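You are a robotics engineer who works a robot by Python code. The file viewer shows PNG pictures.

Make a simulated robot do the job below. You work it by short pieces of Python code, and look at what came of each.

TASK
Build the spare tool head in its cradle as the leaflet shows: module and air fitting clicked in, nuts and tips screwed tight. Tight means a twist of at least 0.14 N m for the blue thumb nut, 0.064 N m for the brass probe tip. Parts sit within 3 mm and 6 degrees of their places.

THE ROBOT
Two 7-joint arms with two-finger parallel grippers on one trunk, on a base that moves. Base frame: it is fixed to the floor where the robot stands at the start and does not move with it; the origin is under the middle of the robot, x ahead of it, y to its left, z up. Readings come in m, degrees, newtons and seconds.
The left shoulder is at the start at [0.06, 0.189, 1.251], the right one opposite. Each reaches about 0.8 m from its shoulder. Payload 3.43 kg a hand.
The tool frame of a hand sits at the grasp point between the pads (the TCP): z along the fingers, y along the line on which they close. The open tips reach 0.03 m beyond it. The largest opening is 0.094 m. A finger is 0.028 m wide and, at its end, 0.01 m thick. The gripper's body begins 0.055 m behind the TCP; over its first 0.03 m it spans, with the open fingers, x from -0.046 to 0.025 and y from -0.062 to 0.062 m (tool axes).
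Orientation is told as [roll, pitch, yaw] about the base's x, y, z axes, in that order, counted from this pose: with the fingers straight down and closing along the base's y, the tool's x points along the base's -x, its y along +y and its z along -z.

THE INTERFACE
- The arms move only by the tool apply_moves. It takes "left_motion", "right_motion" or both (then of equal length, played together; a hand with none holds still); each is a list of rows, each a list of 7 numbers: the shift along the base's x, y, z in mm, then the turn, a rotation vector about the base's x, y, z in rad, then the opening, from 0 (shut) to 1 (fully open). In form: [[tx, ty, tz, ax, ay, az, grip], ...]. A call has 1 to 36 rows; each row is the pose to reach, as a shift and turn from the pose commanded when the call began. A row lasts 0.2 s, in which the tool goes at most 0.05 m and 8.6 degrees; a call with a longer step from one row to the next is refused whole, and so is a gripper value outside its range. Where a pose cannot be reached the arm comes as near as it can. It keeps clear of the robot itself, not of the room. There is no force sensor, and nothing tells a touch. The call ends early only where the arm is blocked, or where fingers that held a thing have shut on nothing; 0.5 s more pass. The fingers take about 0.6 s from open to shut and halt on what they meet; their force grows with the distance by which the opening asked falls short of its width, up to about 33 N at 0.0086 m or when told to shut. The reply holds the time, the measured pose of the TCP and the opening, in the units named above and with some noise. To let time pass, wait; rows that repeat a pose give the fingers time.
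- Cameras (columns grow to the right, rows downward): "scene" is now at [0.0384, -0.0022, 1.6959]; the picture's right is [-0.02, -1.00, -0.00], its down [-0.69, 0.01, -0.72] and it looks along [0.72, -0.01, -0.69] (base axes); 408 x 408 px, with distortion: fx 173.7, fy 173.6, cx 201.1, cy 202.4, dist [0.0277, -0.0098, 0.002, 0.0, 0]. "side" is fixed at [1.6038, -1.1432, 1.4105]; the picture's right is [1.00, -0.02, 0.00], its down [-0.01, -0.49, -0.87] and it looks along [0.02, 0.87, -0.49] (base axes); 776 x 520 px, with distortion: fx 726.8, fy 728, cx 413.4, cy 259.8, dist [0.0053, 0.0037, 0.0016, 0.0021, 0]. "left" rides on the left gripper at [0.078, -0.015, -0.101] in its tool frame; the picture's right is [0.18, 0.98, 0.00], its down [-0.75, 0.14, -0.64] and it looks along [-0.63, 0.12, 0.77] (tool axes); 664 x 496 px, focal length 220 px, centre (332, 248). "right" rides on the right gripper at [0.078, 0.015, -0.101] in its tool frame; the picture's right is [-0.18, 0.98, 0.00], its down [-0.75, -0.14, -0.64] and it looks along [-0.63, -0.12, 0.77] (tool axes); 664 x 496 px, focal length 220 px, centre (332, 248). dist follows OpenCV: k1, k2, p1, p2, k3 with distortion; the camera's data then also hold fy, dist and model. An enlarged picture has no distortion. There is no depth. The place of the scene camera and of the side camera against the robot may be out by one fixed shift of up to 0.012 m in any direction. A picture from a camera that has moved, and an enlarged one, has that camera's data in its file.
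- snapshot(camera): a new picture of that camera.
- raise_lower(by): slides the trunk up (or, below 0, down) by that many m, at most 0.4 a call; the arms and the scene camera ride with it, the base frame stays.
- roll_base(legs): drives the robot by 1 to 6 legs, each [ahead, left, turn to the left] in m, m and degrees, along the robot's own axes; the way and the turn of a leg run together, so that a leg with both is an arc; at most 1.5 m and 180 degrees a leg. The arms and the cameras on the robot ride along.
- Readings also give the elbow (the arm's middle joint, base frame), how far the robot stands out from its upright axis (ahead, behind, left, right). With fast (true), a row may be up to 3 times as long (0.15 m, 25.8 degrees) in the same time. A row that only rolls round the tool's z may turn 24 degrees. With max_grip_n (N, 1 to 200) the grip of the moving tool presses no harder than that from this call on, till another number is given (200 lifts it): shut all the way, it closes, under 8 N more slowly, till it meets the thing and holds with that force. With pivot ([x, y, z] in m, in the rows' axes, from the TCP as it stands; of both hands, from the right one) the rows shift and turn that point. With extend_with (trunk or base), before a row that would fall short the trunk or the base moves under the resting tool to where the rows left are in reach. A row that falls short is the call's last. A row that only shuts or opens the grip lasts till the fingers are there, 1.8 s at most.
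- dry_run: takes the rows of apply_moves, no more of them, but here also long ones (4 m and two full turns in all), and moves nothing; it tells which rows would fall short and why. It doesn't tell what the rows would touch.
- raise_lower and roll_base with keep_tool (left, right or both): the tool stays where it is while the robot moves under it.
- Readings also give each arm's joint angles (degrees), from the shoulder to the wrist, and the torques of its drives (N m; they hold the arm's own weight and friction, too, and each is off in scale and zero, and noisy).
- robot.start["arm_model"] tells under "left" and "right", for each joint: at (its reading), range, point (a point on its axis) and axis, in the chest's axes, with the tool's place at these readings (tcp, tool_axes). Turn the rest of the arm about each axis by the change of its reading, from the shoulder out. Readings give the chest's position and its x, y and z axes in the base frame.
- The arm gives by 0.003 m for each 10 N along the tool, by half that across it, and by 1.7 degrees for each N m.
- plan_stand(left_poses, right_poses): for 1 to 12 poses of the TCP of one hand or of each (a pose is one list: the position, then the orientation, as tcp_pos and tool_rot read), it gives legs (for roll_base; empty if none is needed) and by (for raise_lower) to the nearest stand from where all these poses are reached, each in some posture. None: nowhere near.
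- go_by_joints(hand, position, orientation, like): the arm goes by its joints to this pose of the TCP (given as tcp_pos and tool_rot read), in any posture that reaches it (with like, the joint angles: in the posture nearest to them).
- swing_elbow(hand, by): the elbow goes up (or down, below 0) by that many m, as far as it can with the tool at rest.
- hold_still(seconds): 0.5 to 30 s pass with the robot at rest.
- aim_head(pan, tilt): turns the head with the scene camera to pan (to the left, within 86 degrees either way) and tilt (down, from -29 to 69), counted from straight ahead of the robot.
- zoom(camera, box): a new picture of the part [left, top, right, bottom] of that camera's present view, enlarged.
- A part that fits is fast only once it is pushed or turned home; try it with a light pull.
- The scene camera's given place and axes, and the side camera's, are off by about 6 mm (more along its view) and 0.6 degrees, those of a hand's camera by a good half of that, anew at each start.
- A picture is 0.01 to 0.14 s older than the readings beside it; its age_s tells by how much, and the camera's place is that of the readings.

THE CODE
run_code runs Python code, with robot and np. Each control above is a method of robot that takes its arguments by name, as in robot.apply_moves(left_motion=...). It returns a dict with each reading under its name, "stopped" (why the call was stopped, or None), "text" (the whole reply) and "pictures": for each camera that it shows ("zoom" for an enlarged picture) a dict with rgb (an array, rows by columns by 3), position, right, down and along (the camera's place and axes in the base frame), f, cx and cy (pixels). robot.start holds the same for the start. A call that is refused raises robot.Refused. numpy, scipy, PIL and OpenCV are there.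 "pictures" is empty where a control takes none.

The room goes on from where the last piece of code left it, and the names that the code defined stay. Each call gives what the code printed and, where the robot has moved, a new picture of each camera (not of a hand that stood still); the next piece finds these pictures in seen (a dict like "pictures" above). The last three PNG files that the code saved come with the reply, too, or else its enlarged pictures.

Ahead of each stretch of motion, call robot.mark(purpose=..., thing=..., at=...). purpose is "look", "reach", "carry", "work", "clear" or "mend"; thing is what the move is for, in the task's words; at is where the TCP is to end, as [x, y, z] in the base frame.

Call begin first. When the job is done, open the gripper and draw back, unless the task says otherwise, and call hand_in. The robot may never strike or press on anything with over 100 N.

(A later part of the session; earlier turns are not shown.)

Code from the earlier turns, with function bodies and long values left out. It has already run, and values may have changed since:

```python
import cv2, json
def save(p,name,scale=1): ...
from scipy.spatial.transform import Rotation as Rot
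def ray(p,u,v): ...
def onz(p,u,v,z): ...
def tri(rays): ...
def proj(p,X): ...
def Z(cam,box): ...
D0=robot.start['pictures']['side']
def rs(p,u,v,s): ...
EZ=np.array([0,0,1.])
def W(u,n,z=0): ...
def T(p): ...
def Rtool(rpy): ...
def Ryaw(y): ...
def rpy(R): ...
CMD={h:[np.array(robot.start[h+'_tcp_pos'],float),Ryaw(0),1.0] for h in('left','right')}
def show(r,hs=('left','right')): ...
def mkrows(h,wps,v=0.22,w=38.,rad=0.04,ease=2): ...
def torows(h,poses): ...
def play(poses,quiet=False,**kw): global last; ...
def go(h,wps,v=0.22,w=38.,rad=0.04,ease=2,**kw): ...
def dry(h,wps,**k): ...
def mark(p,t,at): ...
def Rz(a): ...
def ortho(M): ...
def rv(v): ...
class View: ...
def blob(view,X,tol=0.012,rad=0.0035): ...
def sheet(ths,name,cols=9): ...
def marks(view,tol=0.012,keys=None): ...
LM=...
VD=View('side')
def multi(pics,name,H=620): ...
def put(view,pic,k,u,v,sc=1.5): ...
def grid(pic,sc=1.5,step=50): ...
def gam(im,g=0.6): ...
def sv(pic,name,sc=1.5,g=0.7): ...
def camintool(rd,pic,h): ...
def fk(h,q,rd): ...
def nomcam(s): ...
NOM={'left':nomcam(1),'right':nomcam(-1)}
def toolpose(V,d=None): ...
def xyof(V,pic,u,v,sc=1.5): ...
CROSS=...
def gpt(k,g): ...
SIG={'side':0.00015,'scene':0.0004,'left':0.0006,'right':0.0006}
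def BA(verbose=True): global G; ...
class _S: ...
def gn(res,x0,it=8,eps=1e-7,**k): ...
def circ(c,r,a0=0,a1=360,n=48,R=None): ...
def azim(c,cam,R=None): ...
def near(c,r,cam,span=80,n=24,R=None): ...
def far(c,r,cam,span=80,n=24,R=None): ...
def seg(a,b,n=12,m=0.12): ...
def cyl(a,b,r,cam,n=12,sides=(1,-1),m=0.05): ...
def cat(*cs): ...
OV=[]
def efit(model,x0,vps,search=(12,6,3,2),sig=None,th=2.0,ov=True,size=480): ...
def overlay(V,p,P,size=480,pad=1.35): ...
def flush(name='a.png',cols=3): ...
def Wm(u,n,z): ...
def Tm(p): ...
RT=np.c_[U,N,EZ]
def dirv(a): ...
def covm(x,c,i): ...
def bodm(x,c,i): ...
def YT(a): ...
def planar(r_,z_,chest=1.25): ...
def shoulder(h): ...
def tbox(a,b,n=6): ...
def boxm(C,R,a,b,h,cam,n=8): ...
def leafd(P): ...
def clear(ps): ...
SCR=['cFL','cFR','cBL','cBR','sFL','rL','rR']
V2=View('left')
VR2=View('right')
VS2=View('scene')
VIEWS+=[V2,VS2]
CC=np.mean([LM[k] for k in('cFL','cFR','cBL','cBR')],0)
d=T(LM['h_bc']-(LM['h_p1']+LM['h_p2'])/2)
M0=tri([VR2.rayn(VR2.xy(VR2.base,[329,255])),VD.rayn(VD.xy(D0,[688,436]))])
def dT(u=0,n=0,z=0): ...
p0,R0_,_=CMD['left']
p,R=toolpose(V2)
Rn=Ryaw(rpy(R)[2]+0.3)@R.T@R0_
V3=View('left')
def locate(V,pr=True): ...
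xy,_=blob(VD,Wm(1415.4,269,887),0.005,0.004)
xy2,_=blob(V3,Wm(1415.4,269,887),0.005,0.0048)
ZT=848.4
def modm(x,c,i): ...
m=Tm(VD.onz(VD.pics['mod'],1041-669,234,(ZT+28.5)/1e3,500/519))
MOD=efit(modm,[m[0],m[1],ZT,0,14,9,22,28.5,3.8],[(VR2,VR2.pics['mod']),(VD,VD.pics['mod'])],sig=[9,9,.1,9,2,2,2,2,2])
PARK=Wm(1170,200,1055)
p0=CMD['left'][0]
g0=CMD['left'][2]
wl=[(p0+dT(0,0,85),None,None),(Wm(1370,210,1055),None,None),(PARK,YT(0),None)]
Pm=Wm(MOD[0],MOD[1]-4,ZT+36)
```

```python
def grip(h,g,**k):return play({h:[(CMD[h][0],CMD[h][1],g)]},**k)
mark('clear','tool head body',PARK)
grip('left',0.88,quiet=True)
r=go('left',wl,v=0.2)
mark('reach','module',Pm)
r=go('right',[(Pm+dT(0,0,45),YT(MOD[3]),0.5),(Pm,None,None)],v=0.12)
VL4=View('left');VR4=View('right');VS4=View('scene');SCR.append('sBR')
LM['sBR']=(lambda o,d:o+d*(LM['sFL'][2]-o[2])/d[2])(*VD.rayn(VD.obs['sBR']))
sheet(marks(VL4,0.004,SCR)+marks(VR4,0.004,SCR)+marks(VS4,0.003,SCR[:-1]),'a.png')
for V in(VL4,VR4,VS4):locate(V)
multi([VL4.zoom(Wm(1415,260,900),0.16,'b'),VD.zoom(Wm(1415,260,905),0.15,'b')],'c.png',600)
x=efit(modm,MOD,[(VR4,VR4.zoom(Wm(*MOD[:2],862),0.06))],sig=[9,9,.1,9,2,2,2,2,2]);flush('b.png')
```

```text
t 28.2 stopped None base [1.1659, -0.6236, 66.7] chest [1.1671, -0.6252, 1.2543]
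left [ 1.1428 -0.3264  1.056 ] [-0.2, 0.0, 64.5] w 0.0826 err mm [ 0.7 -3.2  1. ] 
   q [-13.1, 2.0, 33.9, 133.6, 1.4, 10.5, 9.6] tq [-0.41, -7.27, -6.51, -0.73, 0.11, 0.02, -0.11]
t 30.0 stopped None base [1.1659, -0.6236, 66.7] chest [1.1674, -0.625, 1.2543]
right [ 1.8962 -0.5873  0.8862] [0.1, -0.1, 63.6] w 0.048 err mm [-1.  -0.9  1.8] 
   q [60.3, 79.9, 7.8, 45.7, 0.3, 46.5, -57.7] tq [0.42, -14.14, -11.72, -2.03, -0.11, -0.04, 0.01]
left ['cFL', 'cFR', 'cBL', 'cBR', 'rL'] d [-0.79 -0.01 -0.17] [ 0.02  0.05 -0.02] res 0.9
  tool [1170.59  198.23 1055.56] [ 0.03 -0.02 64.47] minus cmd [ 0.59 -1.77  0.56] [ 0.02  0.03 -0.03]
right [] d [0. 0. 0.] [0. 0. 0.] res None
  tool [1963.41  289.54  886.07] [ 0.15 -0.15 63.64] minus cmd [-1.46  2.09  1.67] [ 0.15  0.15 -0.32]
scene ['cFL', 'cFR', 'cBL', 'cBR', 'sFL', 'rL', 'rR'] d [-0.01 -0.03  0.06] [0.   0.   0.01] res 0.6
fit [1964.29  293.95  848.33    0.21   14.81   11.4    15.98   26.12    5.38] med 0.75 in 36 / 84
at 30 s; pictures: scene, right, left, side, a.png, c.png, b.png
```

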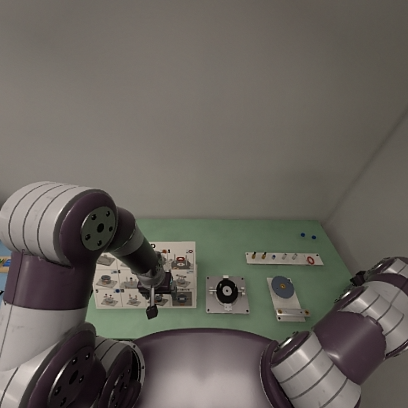

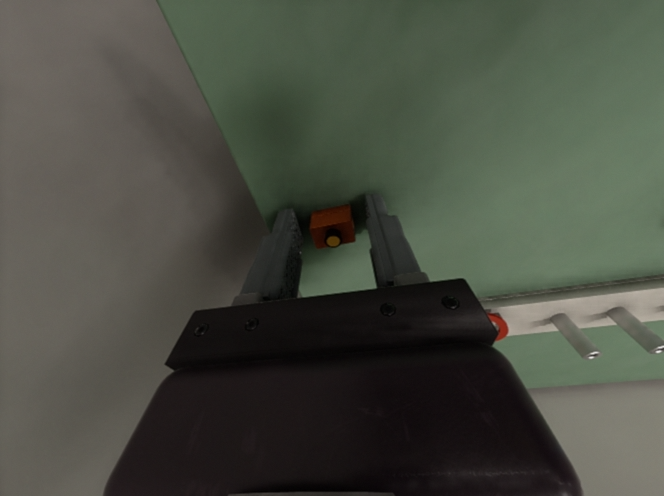

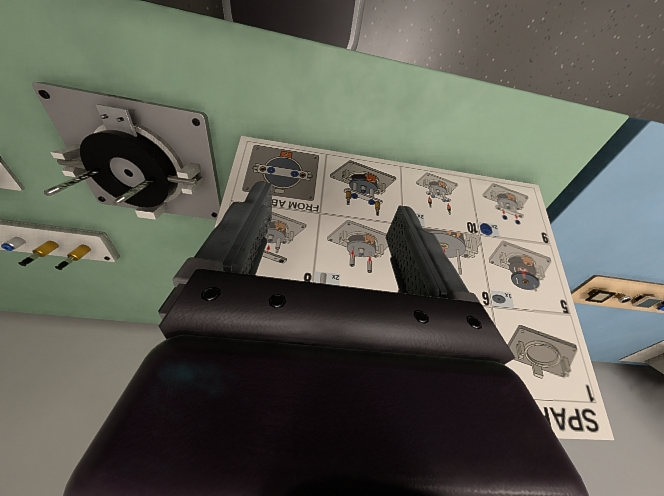

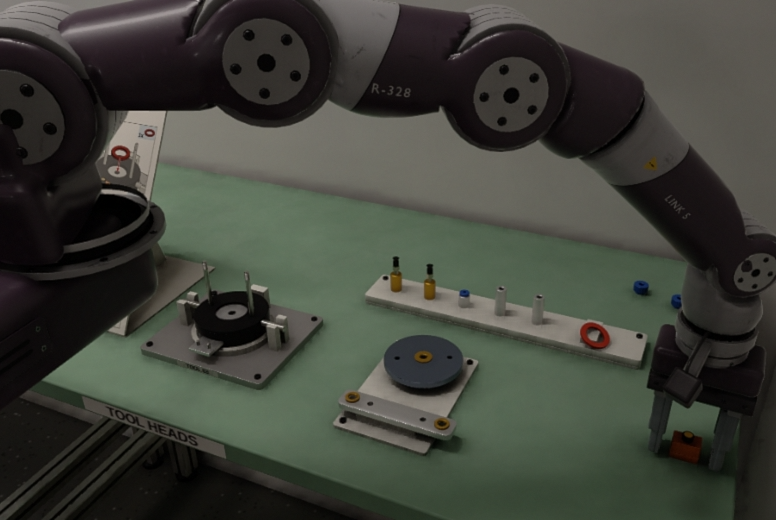

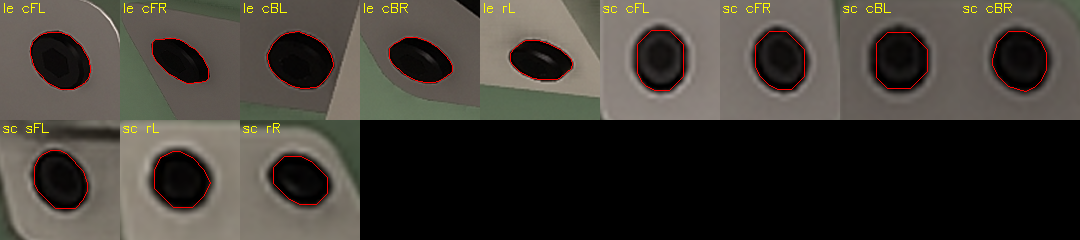

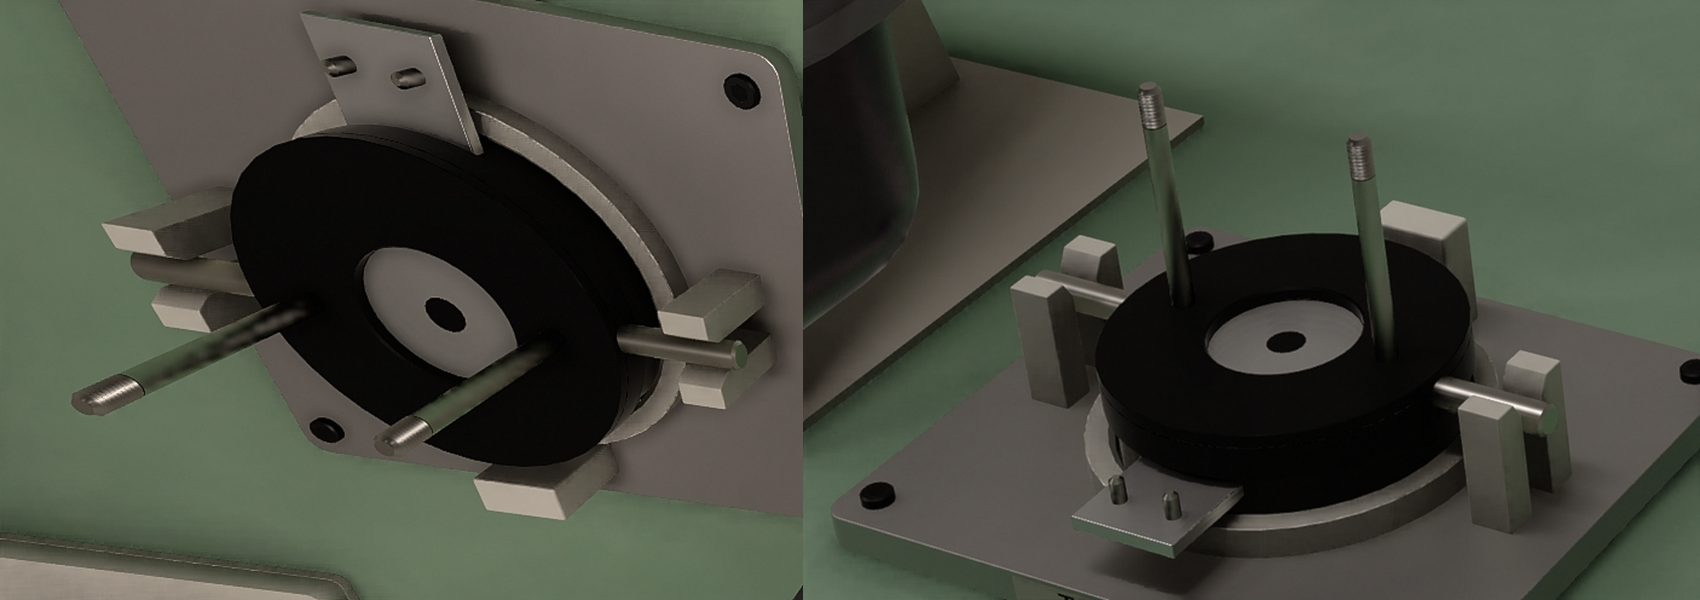

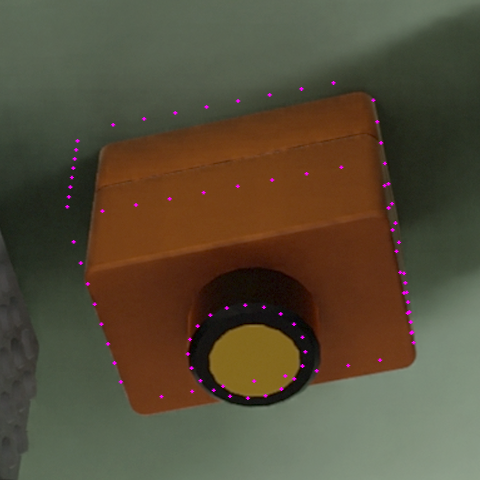

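```python
sl=600/496;sd=600/519
for k,a,b in(('BC',(446,314.5),(1286,342)),('SL',(384,446),(1149,86)),('SR',(80,405),(1358,138.5)),('PL',(398,80.5),(1116,479.5)),('PR',(329,69),(1171.5,495))):
    put(VL4,'b',k,*a,sl);put(VD,'b',k,b[0]-803,b[1],sd)
    print(k,Tm(tri([V.rayn(V.obs[k]) for V in(VL4,VD)])[0]),tri([V.rayn(V.obs[k]) for V in(VL4,VD)])[1])
for k,a,b in(('shelfFL',(431,37),(1073,516)),('shelfFR',(302,14),(1171,545)),('forkR',(103,224),(1496,420)),('forkL',(723,317),(1012,287)),('block',(555,487),(1394,201))):
    print(k,Tm(tri([VL4.ray(VL4.pics['b'],*a,sl),VD.ray(VD.pics['b'],b[0]-803,b[1],sd)])[0]))
sv(VD.zoom(Wm(1964,290,900),0.12,'m2'),'a.png',2)
sv(VR4.zoom(Wm(*MOD[:2],862),0.06,'m2'),'b.png',1)
```

```text
BC [1415.88  269.16  887.18] [3.943592918437593e-05, 3.9435929184374996e-05]
SL [1385.1   268.54  955.11] [0.0002767762568749123, 0.0002767762568751939]
SR [1447.38  269.12  955.09] [9.309023422191995e-05, 9.309023422208292e-05]
PL [1408.69  209.83  881.38] [3.387956736754749e-05, 3.3879567367623856e-05]
PR [1424.73  210.38  881.08] [7.386374111726469e-05, 7.386374111683841e-05]
shelfFL [1402.02  200.27  874.68]
shelfFR [1431.09  200.63  874.73]
forkR [1488.95  255.77  892.83]
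forkL [1338.58  256.06  889.74]
block [1405.64  327.5   889.53]
at 30 s; pictures: a.png, b.png
```

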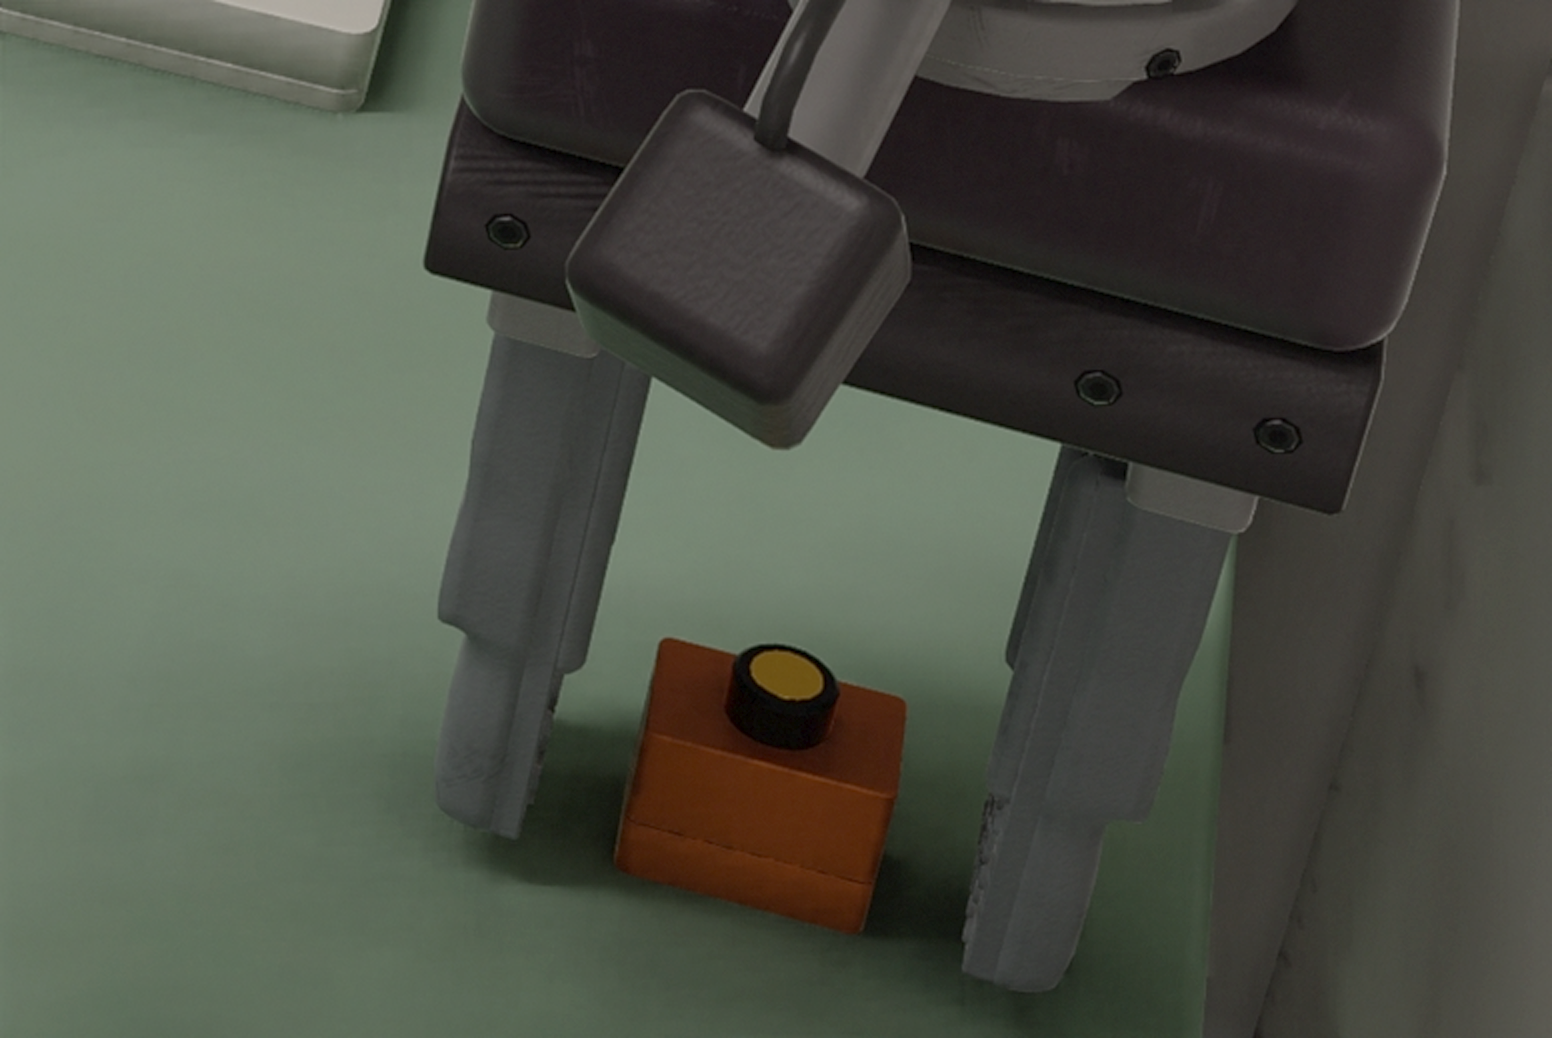

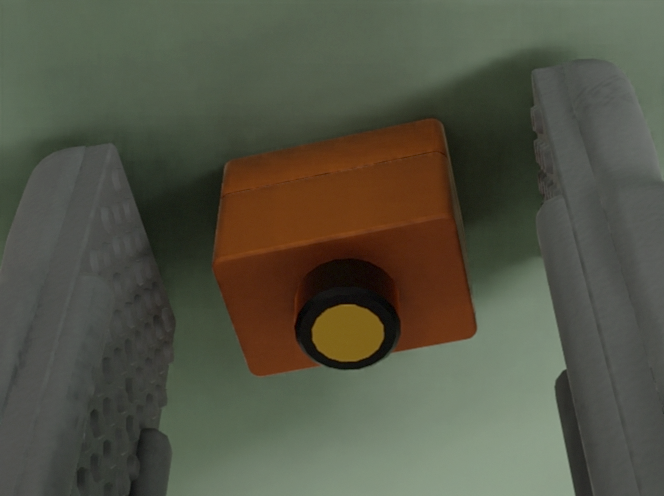

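```python
for k,uv in{'@s3':(507.5,231.5),'@s1':(1098,388),'@s0':(1278,436)}.items():CROSS.append((VD,VR4,k,xyof(VD,'m2',*uv,2)))
put(VD,'m2','mk',786.5,674,2);put(VR4,'m2','mk',348,332.5,1);put(VR2,'mod','mk',335,253.5,500/496)
LM['mk']=Wm(1965,291,876.5)
VL4.obs.pop('rL')
VIEWS+=[VL4,VR2,VR4,VS4,V3];BA()
p,R=toolpose(VR4);print(Tm(p),rpy(R),R.T@(LM['mk']-p)*1e3,Tm(p-CMD['right'][0]))
m=Tm(LM['mk'])
MOD=efit(modm,[m[0],m[1],ZT,-0.5,13.9,8.9,22,28,3.8],[(VR4,VR4.pics['m2']),(VR2,VR2.pics['mod']),(VD,VD.pics['m2'])],sig=[9,9,1,9,.3,.3,.3,.3,.3],search=(6,3,2));flush()
```

```text
side {'cFL': 0.7, 'cFR': 0.4, 'cBL': 0.4, 'cBR': 0.3, 'sFL': 0.0, 'rL': 0.4, 'rR': 0.4, 'bc': 0.3, 'bs1': 0.4, 'h_bc': 0.4, 'h_p1': 0.4, 'h_p2': 0.0, 'BC': 0.0, 'SL': 0.9, 'SR': 0.6, 'PL': 0.1, 'PR': 0.2, 'mk': 0.3}
scene {'cFL': 0.2, 'cFR': 0.4, 'cBL': 0.4, 'cBR': 0.2, 'sFL': 0.3, 'rL': 0.3}
left {'bc': 0.9, 'bs1': 0.9, 'bs2': 1.1, 'cFR': 0.5, 'cBR': 0.1, 'sFL': 0.4, 'pin1': 0.6, 'pin2': 0.3}
right {'cBL': 0.3, 'cBR': 0.1, 'rL': 0.5, 'bc': 0.3, 'bs1': 0.8}
left {'bc': 0.3, 'bs1': 0.3, 'bs2': 0.4, 'pin1': 0.2, 'pin2': 0.1}
right {'cBL': 0.3, 'cBR': 0.2, 'rL': 0.1}
scene {'cFL': 0.3, 'cFR': 0.4, 'cBL': 0.5, 'cBR': 0.2, 'sFL': 0.3, 'rL': 0.4}
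left {'cFL': 0.6, 'cFR': 0.2, 'h_bc': 0.3, 'h_p1': 0.3, 'h_p2': 0.0}
scene {'cFL': 0.3, 'cFR': 0.4, 'cBL': 0.3, 'sFL': 0.4, 'rL': 0.2, 'rR': 0.2}
left {'cFL': 0.1, 'cFR': 0.1, 'cBL': 0.4, 'cBR': 0.1, 'BC': 0.0, 'SL': 1.4, 'SR': 1.1, 'PL': 0.3, 'PR': 0.4}
right {'mk': 0.2}
right {'mk': 0.2}
scene {'cFL': 0.3, 'cFR': 0.0, 'cBL': 0.7, 'cBR': 0.0, 'sFL': 0.3, 'rL': 0.5, 'rR': 0.4}
left {'cFL': 0.1, 'cFR': 0.0}
left self [0.1 0.1 0.2 0.4 0.9 0.5 0.4 0.2]
right self [0.4 0.3 0.4 0.4 1.4 0.8 0.2]
side [ 2.14  7.   14.29] [0.05 0.13 0.04]
scene [ 0.32  8.45 18.46] [ 0.05 -1.02 -0.2 ]
left [-1.46  0.78 -0.55] [-0.04  0.06  0.15]
right [ 0.42 -2.43 -4.42] [ 0.24 -0.22  0.17]
 view scene [ 0.03  0.05 -0.13] [-0.    0.   -0.02]
 view left [-0.42 -0.28  0.21] [-0.09  0.05  0.03]
 view right [-0.25  0.17 -0.76] [-0.01 -0.06  0.02]
 view left [ 0.11 -0.27  0.13] [-0.01 -0.06 -0.03]
 view right [ 0.62  0.37 -0.05] [ 0.04 -0.09 -0.01]
 view scene [ 0.02  0.01 -0.03] [0.   0.01 0.01]
 view left [0.05 0.29 0.8 ] [ 0.03  0.05 -0.01]
 view scene [-0.01 -0.01  0.03] [0.   0.   0.01]
 view left [0.1  0.25 0.06] [0.01 0.03 0.01]
 view right [-0.26  0.5   0.2 ] [0.04 0.01 0.03]
 view right [ 0.31 -0.97 -0.63] [-0.04  0.01 -0.01]
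 view scene [-0.03 -0.03  0.07] [ 0.   -0.    0.01]
 view left [-0.3  -0.13  0.15] [-0.01  0.02  0.01]
cFL [1336.36  203.43  859.75]
cFR [1496.32  205.33  859.75]
cBL [1334.86  333.43  859.76]
cBR [1494.88  335.37  859.76]
sFL [1620.53  185.89  854.76]
rL [1537.49  460.72  864.13]
rR [1889.63  465.12  864.15]
bc [1083.54  516.88  877.45]
bs1 [1108.55  534.92  945.19]
h_bc [1414.85  267.26  907.97]
h_p1 [1407.17  208.61  901.98]
h_p2 [1423.22  208.8   901.95]
BC [1416.09  269.63  887.64]
SL [1385.4   269.01  955.41]
SR [1447.5   269.47  955.35]
PL [1409.01  210.42  881.8 ]
PR [1425.03  211.02  881.55]
mk [1963.84  291.43  877.3 ]
bs2 [1058.95  498.29  945.22]
pin1 [1054.79  568.92  871.77]
pin2 [1042.17  559.61  871.86]
G [ 24.3442  39.4451  21.6338 -64.1153  13.7239  47.8693  29.9843]
[1964.13  288.73  885.39] [ 0.1449 -0.11   63.6335] [-2.684   0.3036  8.092 ] [-0.74  1.28  0.99]
fit [1963.91  291.78  848.81    1.05   13.93    8.96   21.58   28.1     4.07] med 0.53 in 186 / 252
at 30 s; pictures: a.png
```

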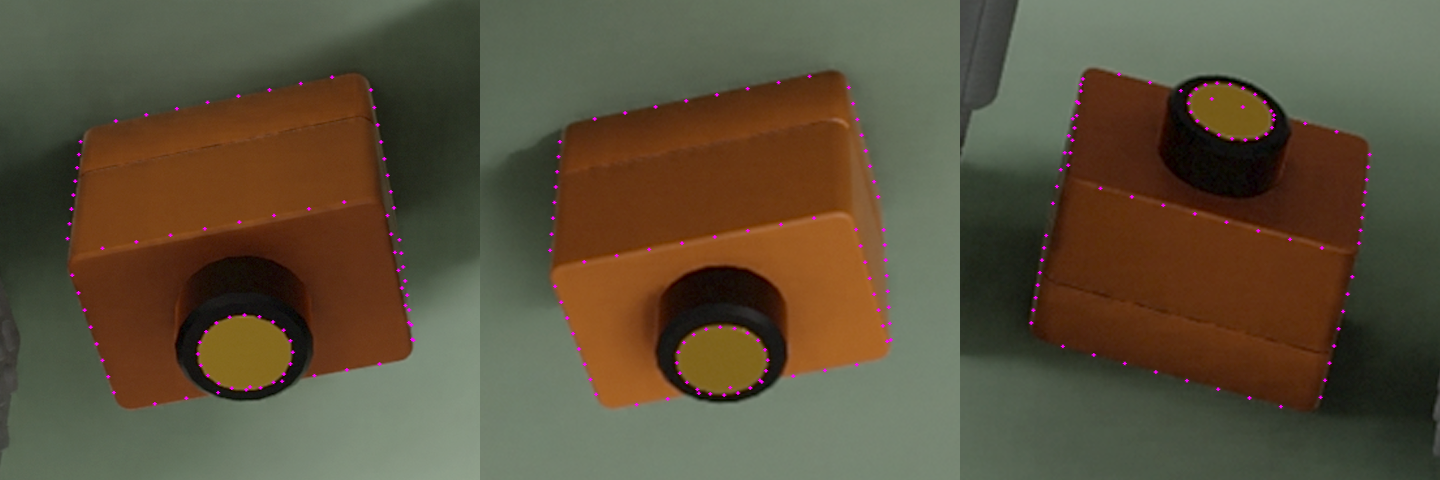

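```python
ZT=848.9;BY=0.7
PIN=(LM['PL']+LM['PR'])/2
Ph=Wm(1417.0,210.7-2.8-1.5,922)
p0=CMD['right'][0]
wr=[(p0+dT(0,0,70),None,None),(Wm(1700,235,985),YT(0),None),(Ph+dT(0,-4,55),YT(BY),None),(Ph,None,None)]
d=robot.dry_run(right_motion=torows('right',mkrows('right',wr,v=0.18)))['text'];print(d)
if 'every row' in d:
    grip('right',0.0)
    mark('carry','module',Ph-dT(0,0,10))
    r=go('right',wr,v=0.18,ease=3)
    VL5=View('left');VR5=View('right')
    sheet(marks(VL5,0.003,SCR[:4])+marks(VR5,0.004,SCR),'a.png');locate(VL5);locate(VR5)
    X=Wm(1417,210,890);multi([VR5.zoom(X,0.06,'m'),VL5.zoom(X,0.06,'m'),VD.zoom(X,0.06,'m')],'b.png',480)
```

```text
right hand would fall short: row 17, 18, 19, 20, 21 (row 17: the arm would meet the robot's body; short by 0.009 m and 0.0 degrees; another posture of the arm reaches the last pose; with extend_with the robot looks for a place from which the rows are in reach)
at 30 s; pictures: scene, side
```

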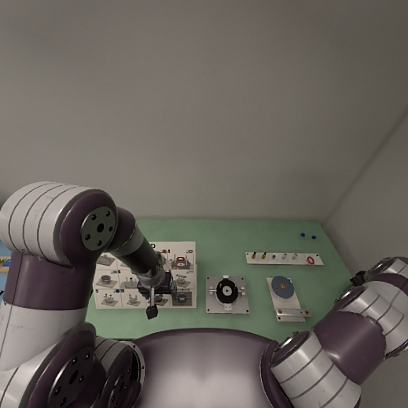

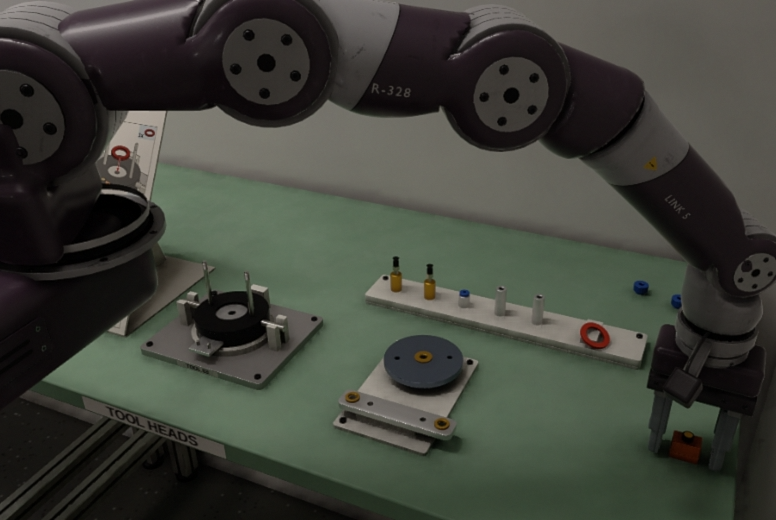

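```python
ps=mkrows('right',wr,v=0.18);print(len(ps),[Tm(p[0]) for p in ps[15:]])
def test(u,n,z,y=0.7,h='right'):
    t=robot.dry_run(**{h+'_motion':torows(h,[(Wm(1750,330,1000),YT(y/2),0.3),(Wm(1440,300,1000),YT(y),0.3),(Wm(u,300,z),YT(y),0.3),(Wm(u,n,z),YT(y),0.3)])})['text']
    print(u,n,z,y,t[:130])
for z in(908,922,940,960,980):test(1417,206,z)
for z in(930,980):
    for n in(206,230,250):test(1500,n,z)
for z in(980,1020,1060):
    test(1417,269,z);test(1470,269,z)
```

```text
21 [array([1509.76,  213.09,  979.62]), array([1475.15,  209.1 ,  978.64]), array([1440.51,  205.11,  977.65]), array([1417.22,  203.9 ,  956.75]), array([1417.  ,  205.56,  933.59]), array([1417. ,  206.4,  922. ])]
1417 206 908 0.7 every row is in reach
1417 206 922 0.7 every row is in reach
1417 206 940 0.7 every row is in reach
1417 206 960 0.7 every row is in reach
1417 206 980 0.7 every row is in reach
1500 206 930 0.7 every row is in reach
1500 230 930 0.7 every row is in reach
1500 250 930 0.7 every row is in reach
1500 206 980 0.7 right hand would fall short: row 4 (row 4: the arm would meet the robot's body; short by 0.006 m and 0.0 degrees; the last pose is
1500 230 980 0.7 every row is in reach
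1500 250 980 0.7 every row is in reach
1417 269 980 0.7 every row is in reach
1470 269 980 0.7 every row is in reach
1417 269 1020 0.7 every row is in reach
1470 269 1020 0.7 every row is in reach
1417 269 1060 0.7 every row is in reach
1470 269 1060 0.7 every row is in reach
at 30 s; pictures: scene, side
```

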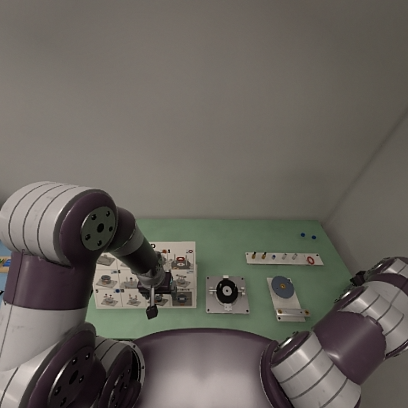

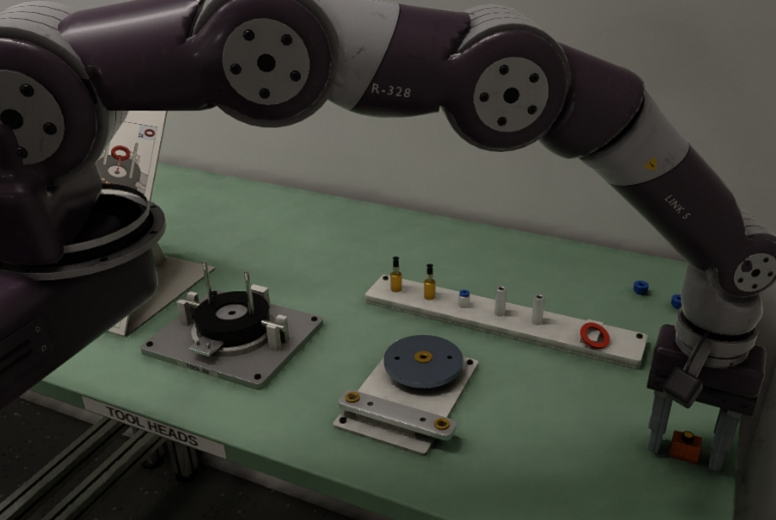

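```python
wr=[(p0+dT(0,0,62),None,None),(Wm(1510,232,950),YT(BY),None),(Ph+dT(0,-1,28),YT(BY),None),(Ph,None,None)]
def okdry(h,wps,**k):
    ps=mkrows(h,wps,**k)
    if len(ps)>36: ps=ps[::-1][::int(np.ceil(len(ps)/36))][::-1]
    d=robot.dry_run(**{h+'_motion':torows(h,ps)})['text']
    if 'every row' not in d: raise Exception(d+str([Tm(p[0]) for p in ps]))
okdry('right',wr,v=0.16,ease=4)
mark('reach','module',Pm)
grip('right',0.0)
mark('carry','module',Ph-dT(0,0,10))
r=go('right',wr,v=0.16,ease=4)
VL5=View('left');VR5=View('right')
sheet(marks(VL5,0.003,SCR[:4])+marks(VR5,0.004,SCR),'a.png');locate(VL5);locate(VR5)
X=Wm(1417,210,890);multi([VR5.zoom(X,0.06,'m'),VL5.zoom(X,0.06,'m'),VD.zoom(X,0.06,'m')],'b.png',480)
```

```text
t 31.0 stopped None base [1.1659, -0.6236, 66.7] chest [1.1674, -0.625, 1.2543]
right [ 1.8961 -0.5875  0.8857] [0.3, 0.1, 64.3] w 0.0273 err mm [-1.1 -1.1  1.3] 
   q [60.3, 80.3, 7.7, 45.4, 0.2, 46.9, -58.1] tq [0.58, -14.38, -11.78, -2.12, -0.1, -0.01, 0.0]
t 36.9 stopped None base [1.1659, -0.6236, 66.7] chest [1.1638, -0.624, 1.2546]
right [ 1.3685 -0.4233  0.9232] [0.2, 0.0, 65.1] w 0.0273 err mm [0.7 0.4 1.2] 
   q [-21.8, 23.9, 53.3, 111.2, -0.5, -8.5, 23.7] tq [-0.03, -7.49, -6.82, 0.67, -0.04, -0.03, -0.01]
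left ['cFL', 'cFR', 'cBL', 'cBR'] d [-0.33 -0.03 -0.52] [-0.02  0.07 -0.02] res 0.5
  tool [1169.97  198.32 1056.21] [-0.04  0.04 64.53] minus cmd [-0.03 -1.68  1.21] [-0.04 -0.04  0.03]
right ['cFL', 'cFR', 'sFL', 'rR'] d [ 0.32 -0.17 -0.03] [-0.01  0.   -0.02] res 0.5
  tool [1416.3   208.46  921.58] [ 0.13 -0.03 65.04] minus cmd [-0.7   2.06 -0.42] [ 0.03  0.13 -0.16]
at 37 s; pictures: scene, right, side, a.png
```

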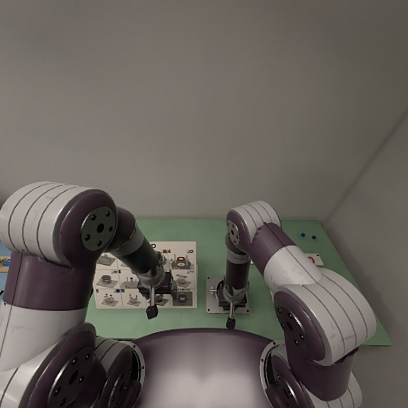

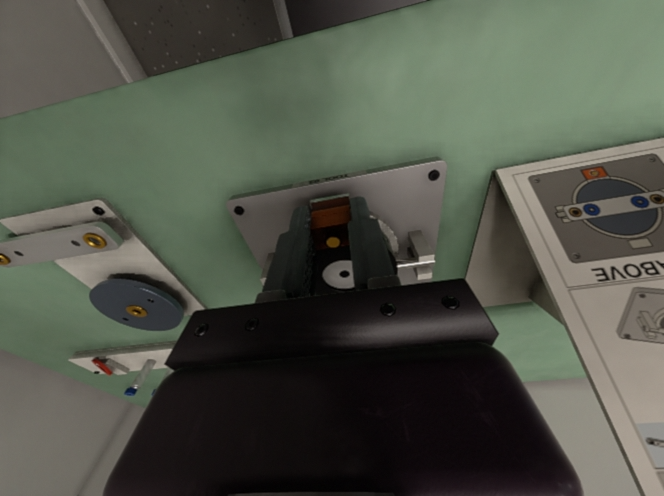

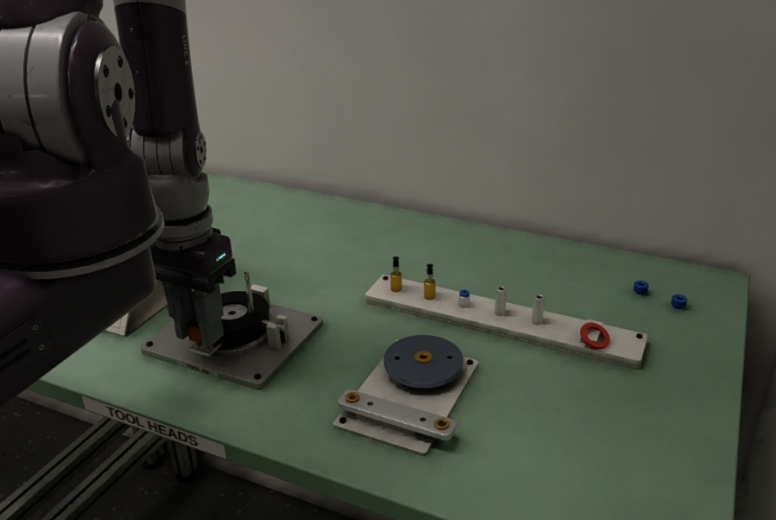

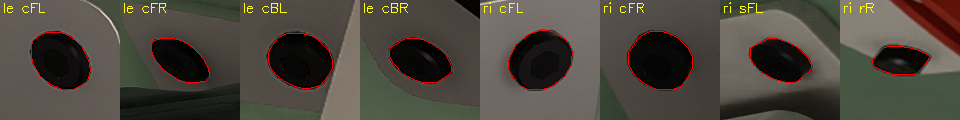

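```python
VR5.obs.pop('rR');locate(VR5)
def crop(V,X,size=0.06,px=520,g=0.65,name=None):
    pic=V.zoom(X,size,name);c=V.px(pic,X)[0];sc=px/(size*pic['f']/V.nrm(X)[1][0])
    A=np.array([[sc,0,px/2-sc*c[0]],[0,sc,px/2-sc*c[1]]])
    out={'rgb':cv2.warpAffine(pic['rgb'],A,(px,px),flags=cv2.INTER_CUBIC),'f':pic['f']*sc,'cx':pic['cx']*sc+A[0,2],'cy':pic['cy']*sc+A[1,2]}
    V.pics['crop']=out;OV.append(gam(out['rgb'],g));return out
p,R=toolpose(VR5);m=Tm(p+R@np.array([-2.8,0,36.5])/1e3);print(m)
for V in(VR5,VL5,VD):crop(V,X,0.06,480)
x=efit(modm,[*m,0.55,*MOD[4:]],[(V,V.pics['m']) for V in(VR5,VL5,VD)],sig=[2,2,.5,.5,.01,.01,.01,.01,.01],search=(5,3,2));flush()
```

```text
right ['cFL', 'cFR', 'sFL'] d [ 0.34 -0.17 -0.02] [-0.01  0.   -0.02] res 0.5
  tool [1416.31  208.45  921.59] [ 0.13 -0.03 65.05] minus cmd [-0.69  2.05 -0.41] [ 0.03  0.13 -0.15]
[1416.2   211.27  885.09]
Traceback (most recent call last):
  File "code40", line 10, in <module>
    x=efit(modm,[*m,0.55,*MOD[4:]],[(V,V.pics['m']) for V in(VR5,VL5,VD)],sig=[2,2,.5,.5,.01,.01,.01,.01,.01],search=(5,3,2));flush()
  File "code21", line 37, in efit
    r0=res(x);J=np.stack([(res(x+1e-3*e)-r0)/1e-3 for e in np.eye(len(x))],1);c=max(0.6,S/(1.5+it));w=1/np.sqrt(1+(r0/c)**2)/0.7
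  File "code21", line 35, in res
    def res(x):return np.concatenate([((V.px(p,model(x,cams[i],i)[0])-q)*nr).sum(1)[ok] for i,((V,p),(q,nr,ok)) in enumerate(zip(vps,D))])
                                        ~~~~~~~~~~~~~~~~~~~~~~~~~~~~~^~
ValueError: operands could not be broadcast together with shapes (76,2) (84,2)
at 37 s; pictures: 229_zoom.png, 230_zoom.png, 231_zoom.png
```

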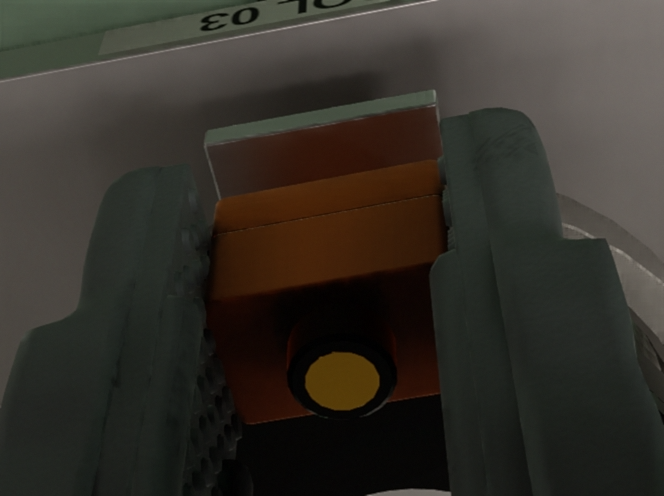

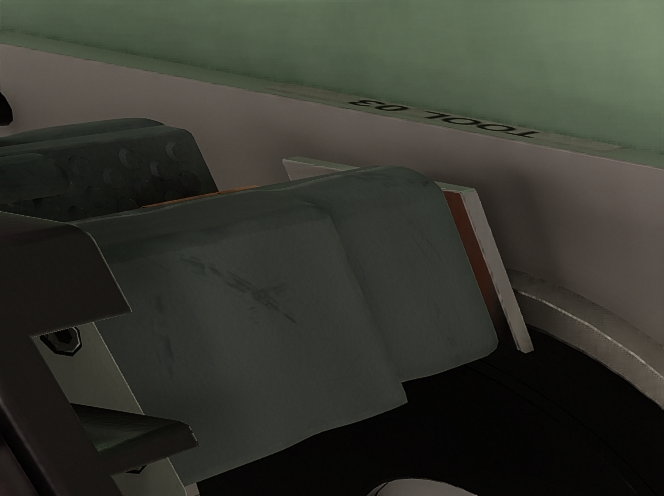

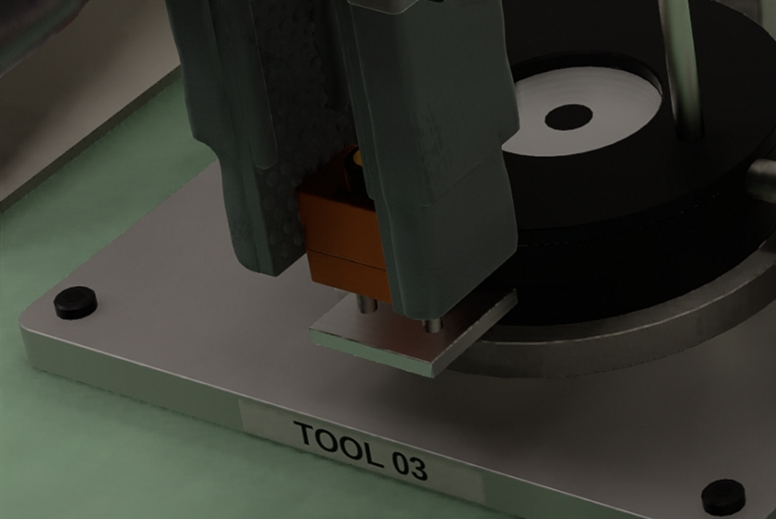

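```python
OV.clear()
def modh(x,c,i):
    C=Wm(*x[:3]);R=RT@Rz(x[3]);P=lambda a,b,z:C+R@np.array([a,b,z])/1e3
    if i==0:return cat(seg(P(-14,-8.96,0),P(14,-8.96,0)),seg(P(-14,-8.96,21.6),P(14,-8.96,21.6)),circ(P(0,0,28.1),0.00407,n=24))
    return cat(seg(P(-14,-8.96,0),P(5,-8.96,0)),seg(P(-14,-8.96,21.6),P(3,-8.96,21.6)),seg(P(-13.7,-8.7,0),P(-13.7,-8.7,21)))
x=efit(modh,[*m,0.55],[(V,V.pics['m']) for V in(VR5,VD)],sig=[2,2,.5,.5],search=(5,3,2));flush()
xy,_=blob(VD,LM['BC'],0.005,0.004);print((xy-VD.obs['BC'])*950)
```

```text
fit [1416.29  211.98  885.6     0.91] med 0.49 in 69 / 84
Traceback (most recent call last):
  File "code41", line 8, in <module>
    xy,_=blob(VD,LM['BC'],0.005,0.004);print((xy-VD.obs['BC'])*950)
                                              ~~^~~~~~~~~~~~~
TypeError: unsupported operand type(s) for -: 'NoneType' and 'float'
at 37 s; pictures: a.png
```

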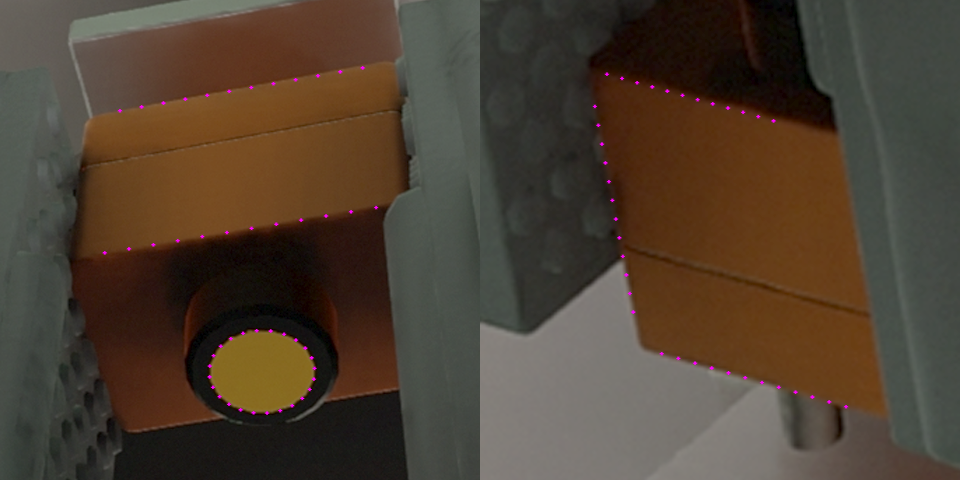

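```python
def look(cam,keys=None,tol=0.004,name=None):
    V=View(cam);ths=marks(V,tol,keys or SCR[:5]);locate(V)
    if name:sheet(ths,name)
    return V
p0=CMD['right'][0]
mark('work','module',p0+dT(0.65,-1.3,-10.4))
r=go('right',[(p0+dT(0.65,-1.3,-2),None,None),(p0+dT(0.65,-1.3,-10.6),None,None)],v=0.009,rad=0.001,ease=0)
VR6=look('right')
p,R=toolpose(VR6);m=Tm(p+R@np.array([-3.5,0,36])/1e3)
for V in(VR6,VD):crop(V,Wm(1417,210,884),0.06,480,name='m')
x=efit(modh,[*m,0.55],[(V,V.pics['m']) for V in(VR6,VD)],sig=[2,2,.5,.5],search=(5,3,2));flush('a.png',2)
```

```text
t 38.6 stopped None base [1.1659, -0.6236, 66.7] chest [1.1641, -0.6247, 1.2548]
right [ 1.3683 -0.4247  0.9155] [0.2, -0.3, 65.0] w 0.0273 err mm [0.5 0.5 4.1] 
   q [-21.6, 25.2, 54.2, 110.3, -0.3, -10.1, 23.3] tq [0.12, -5.1, -3.68, 1.05, -0.05, 0.37, 0.0]
right ['cFL', 'cFR', 'sFL'] d [-0.65  1.28 -0.69] [0.05 0.09 0.03] res 0.5
  tool [1417.37  206.51  914.46] [ 0.23 -0.22 65.14] minus cmd [-0.28  1.41  3.06] [ 0.22  0.24 -0.06]
fit [1417.32  210.04  878.53    1.25] med 0.29 in 79 / 84
at 39 s; pictures: scene, right, side, a.png
```

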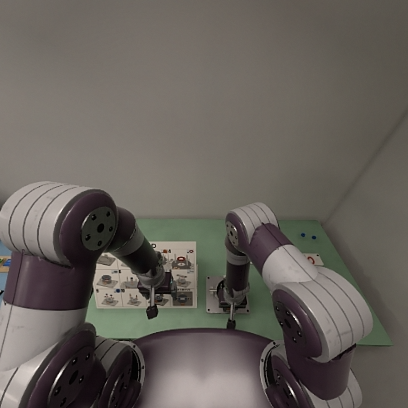

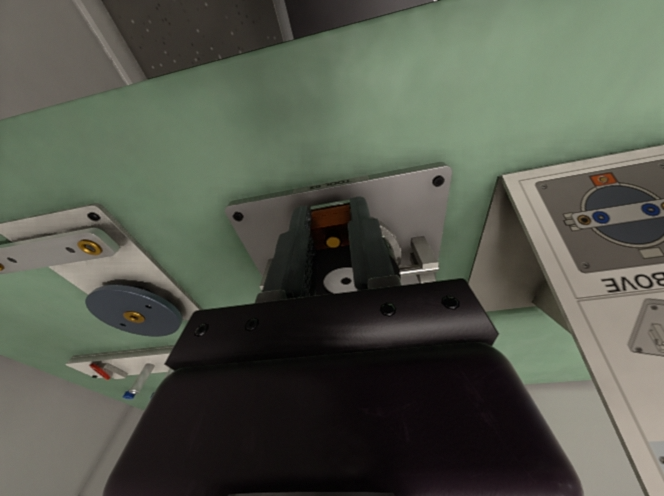

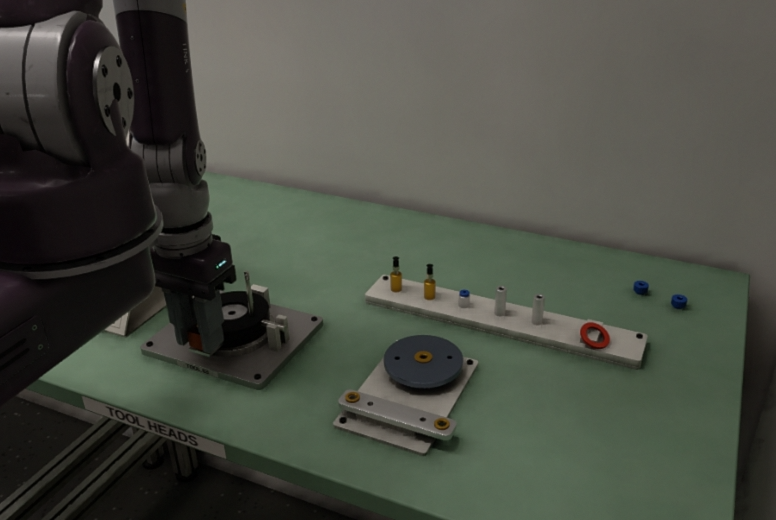

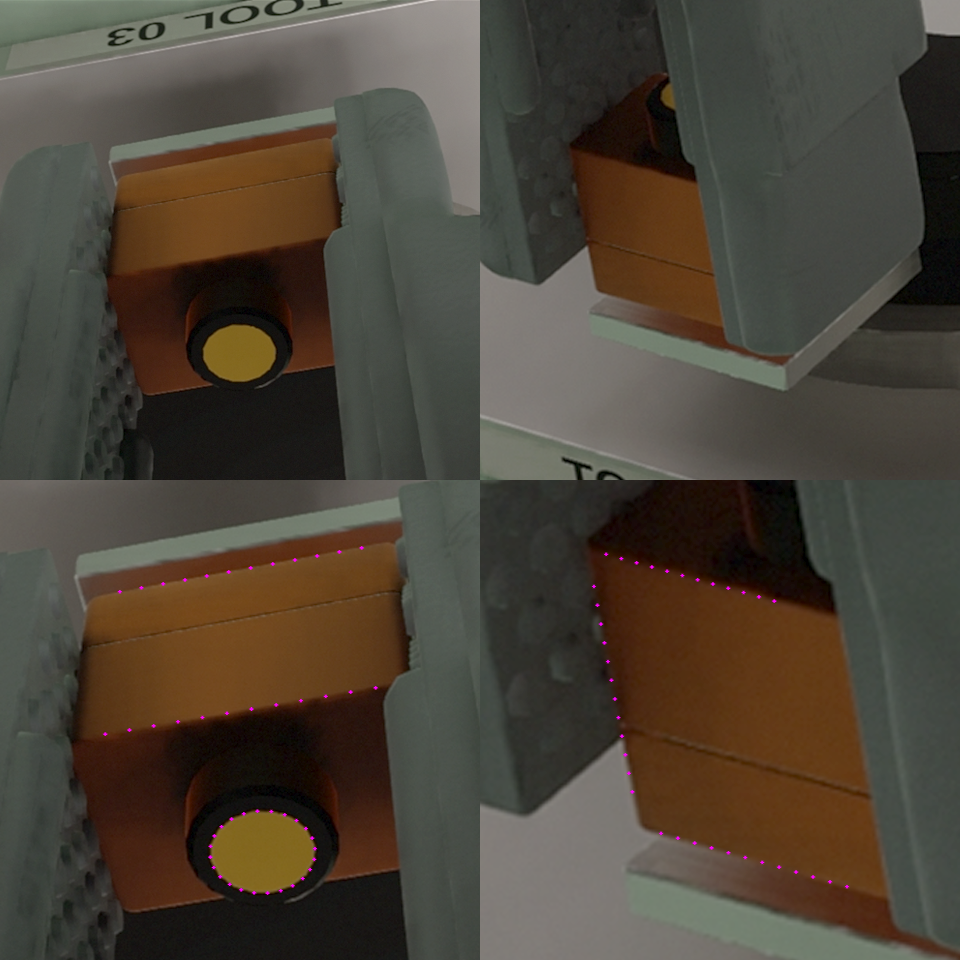

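```python
def track(V,ref,X,half=0.006,Vref=None):
    """image shift (mm at the point) of a patch since the reference picture"""
    Vref=Vref or V;pic=V.zoom(X,0.03);z=V.nrm(X)[1][0]
    def patch(Vv,p,hw):
        n=int(hw*1e4);c=Vv.px(p,X)[0];sc=1e4*z/p['f'];return cv2.warpAffine(p['rgb'],np.array([[sc,0,n-sc*c[0]],[0,sc,n-sc*c[1]]]),(2*n+1,2*n+1),flags=cv2.INTER_CUBIC)
    a=patch(Vref,ref,half);b=patch(V,pic,half+0.005);m=cv2.matchTemplate(b,a,cv2.TM_CCOEFF_NORMED);_,mx,_,l=cv2.minMaxLoc(m)
    return np.round((np.array(l)-(m.shape[0]-1)/2)/10,2),round(mx,2)
REFB=VD.pics['b']
def bodychk():print({k:track(VD,REFB,LM[k]) for k in('BC','SL','SR')})
bodychk()
```

```text
{'BC': (array([-0.1,  0. ]), 0.99), 'SL': (array([-1.5, -5. ]), 0.33), 'SR': (array([0.1, 0.1]), 0.59)}
at 39 s; pictures: 243_zoom.png, 244_zoom.png, 245_zoom.png
```

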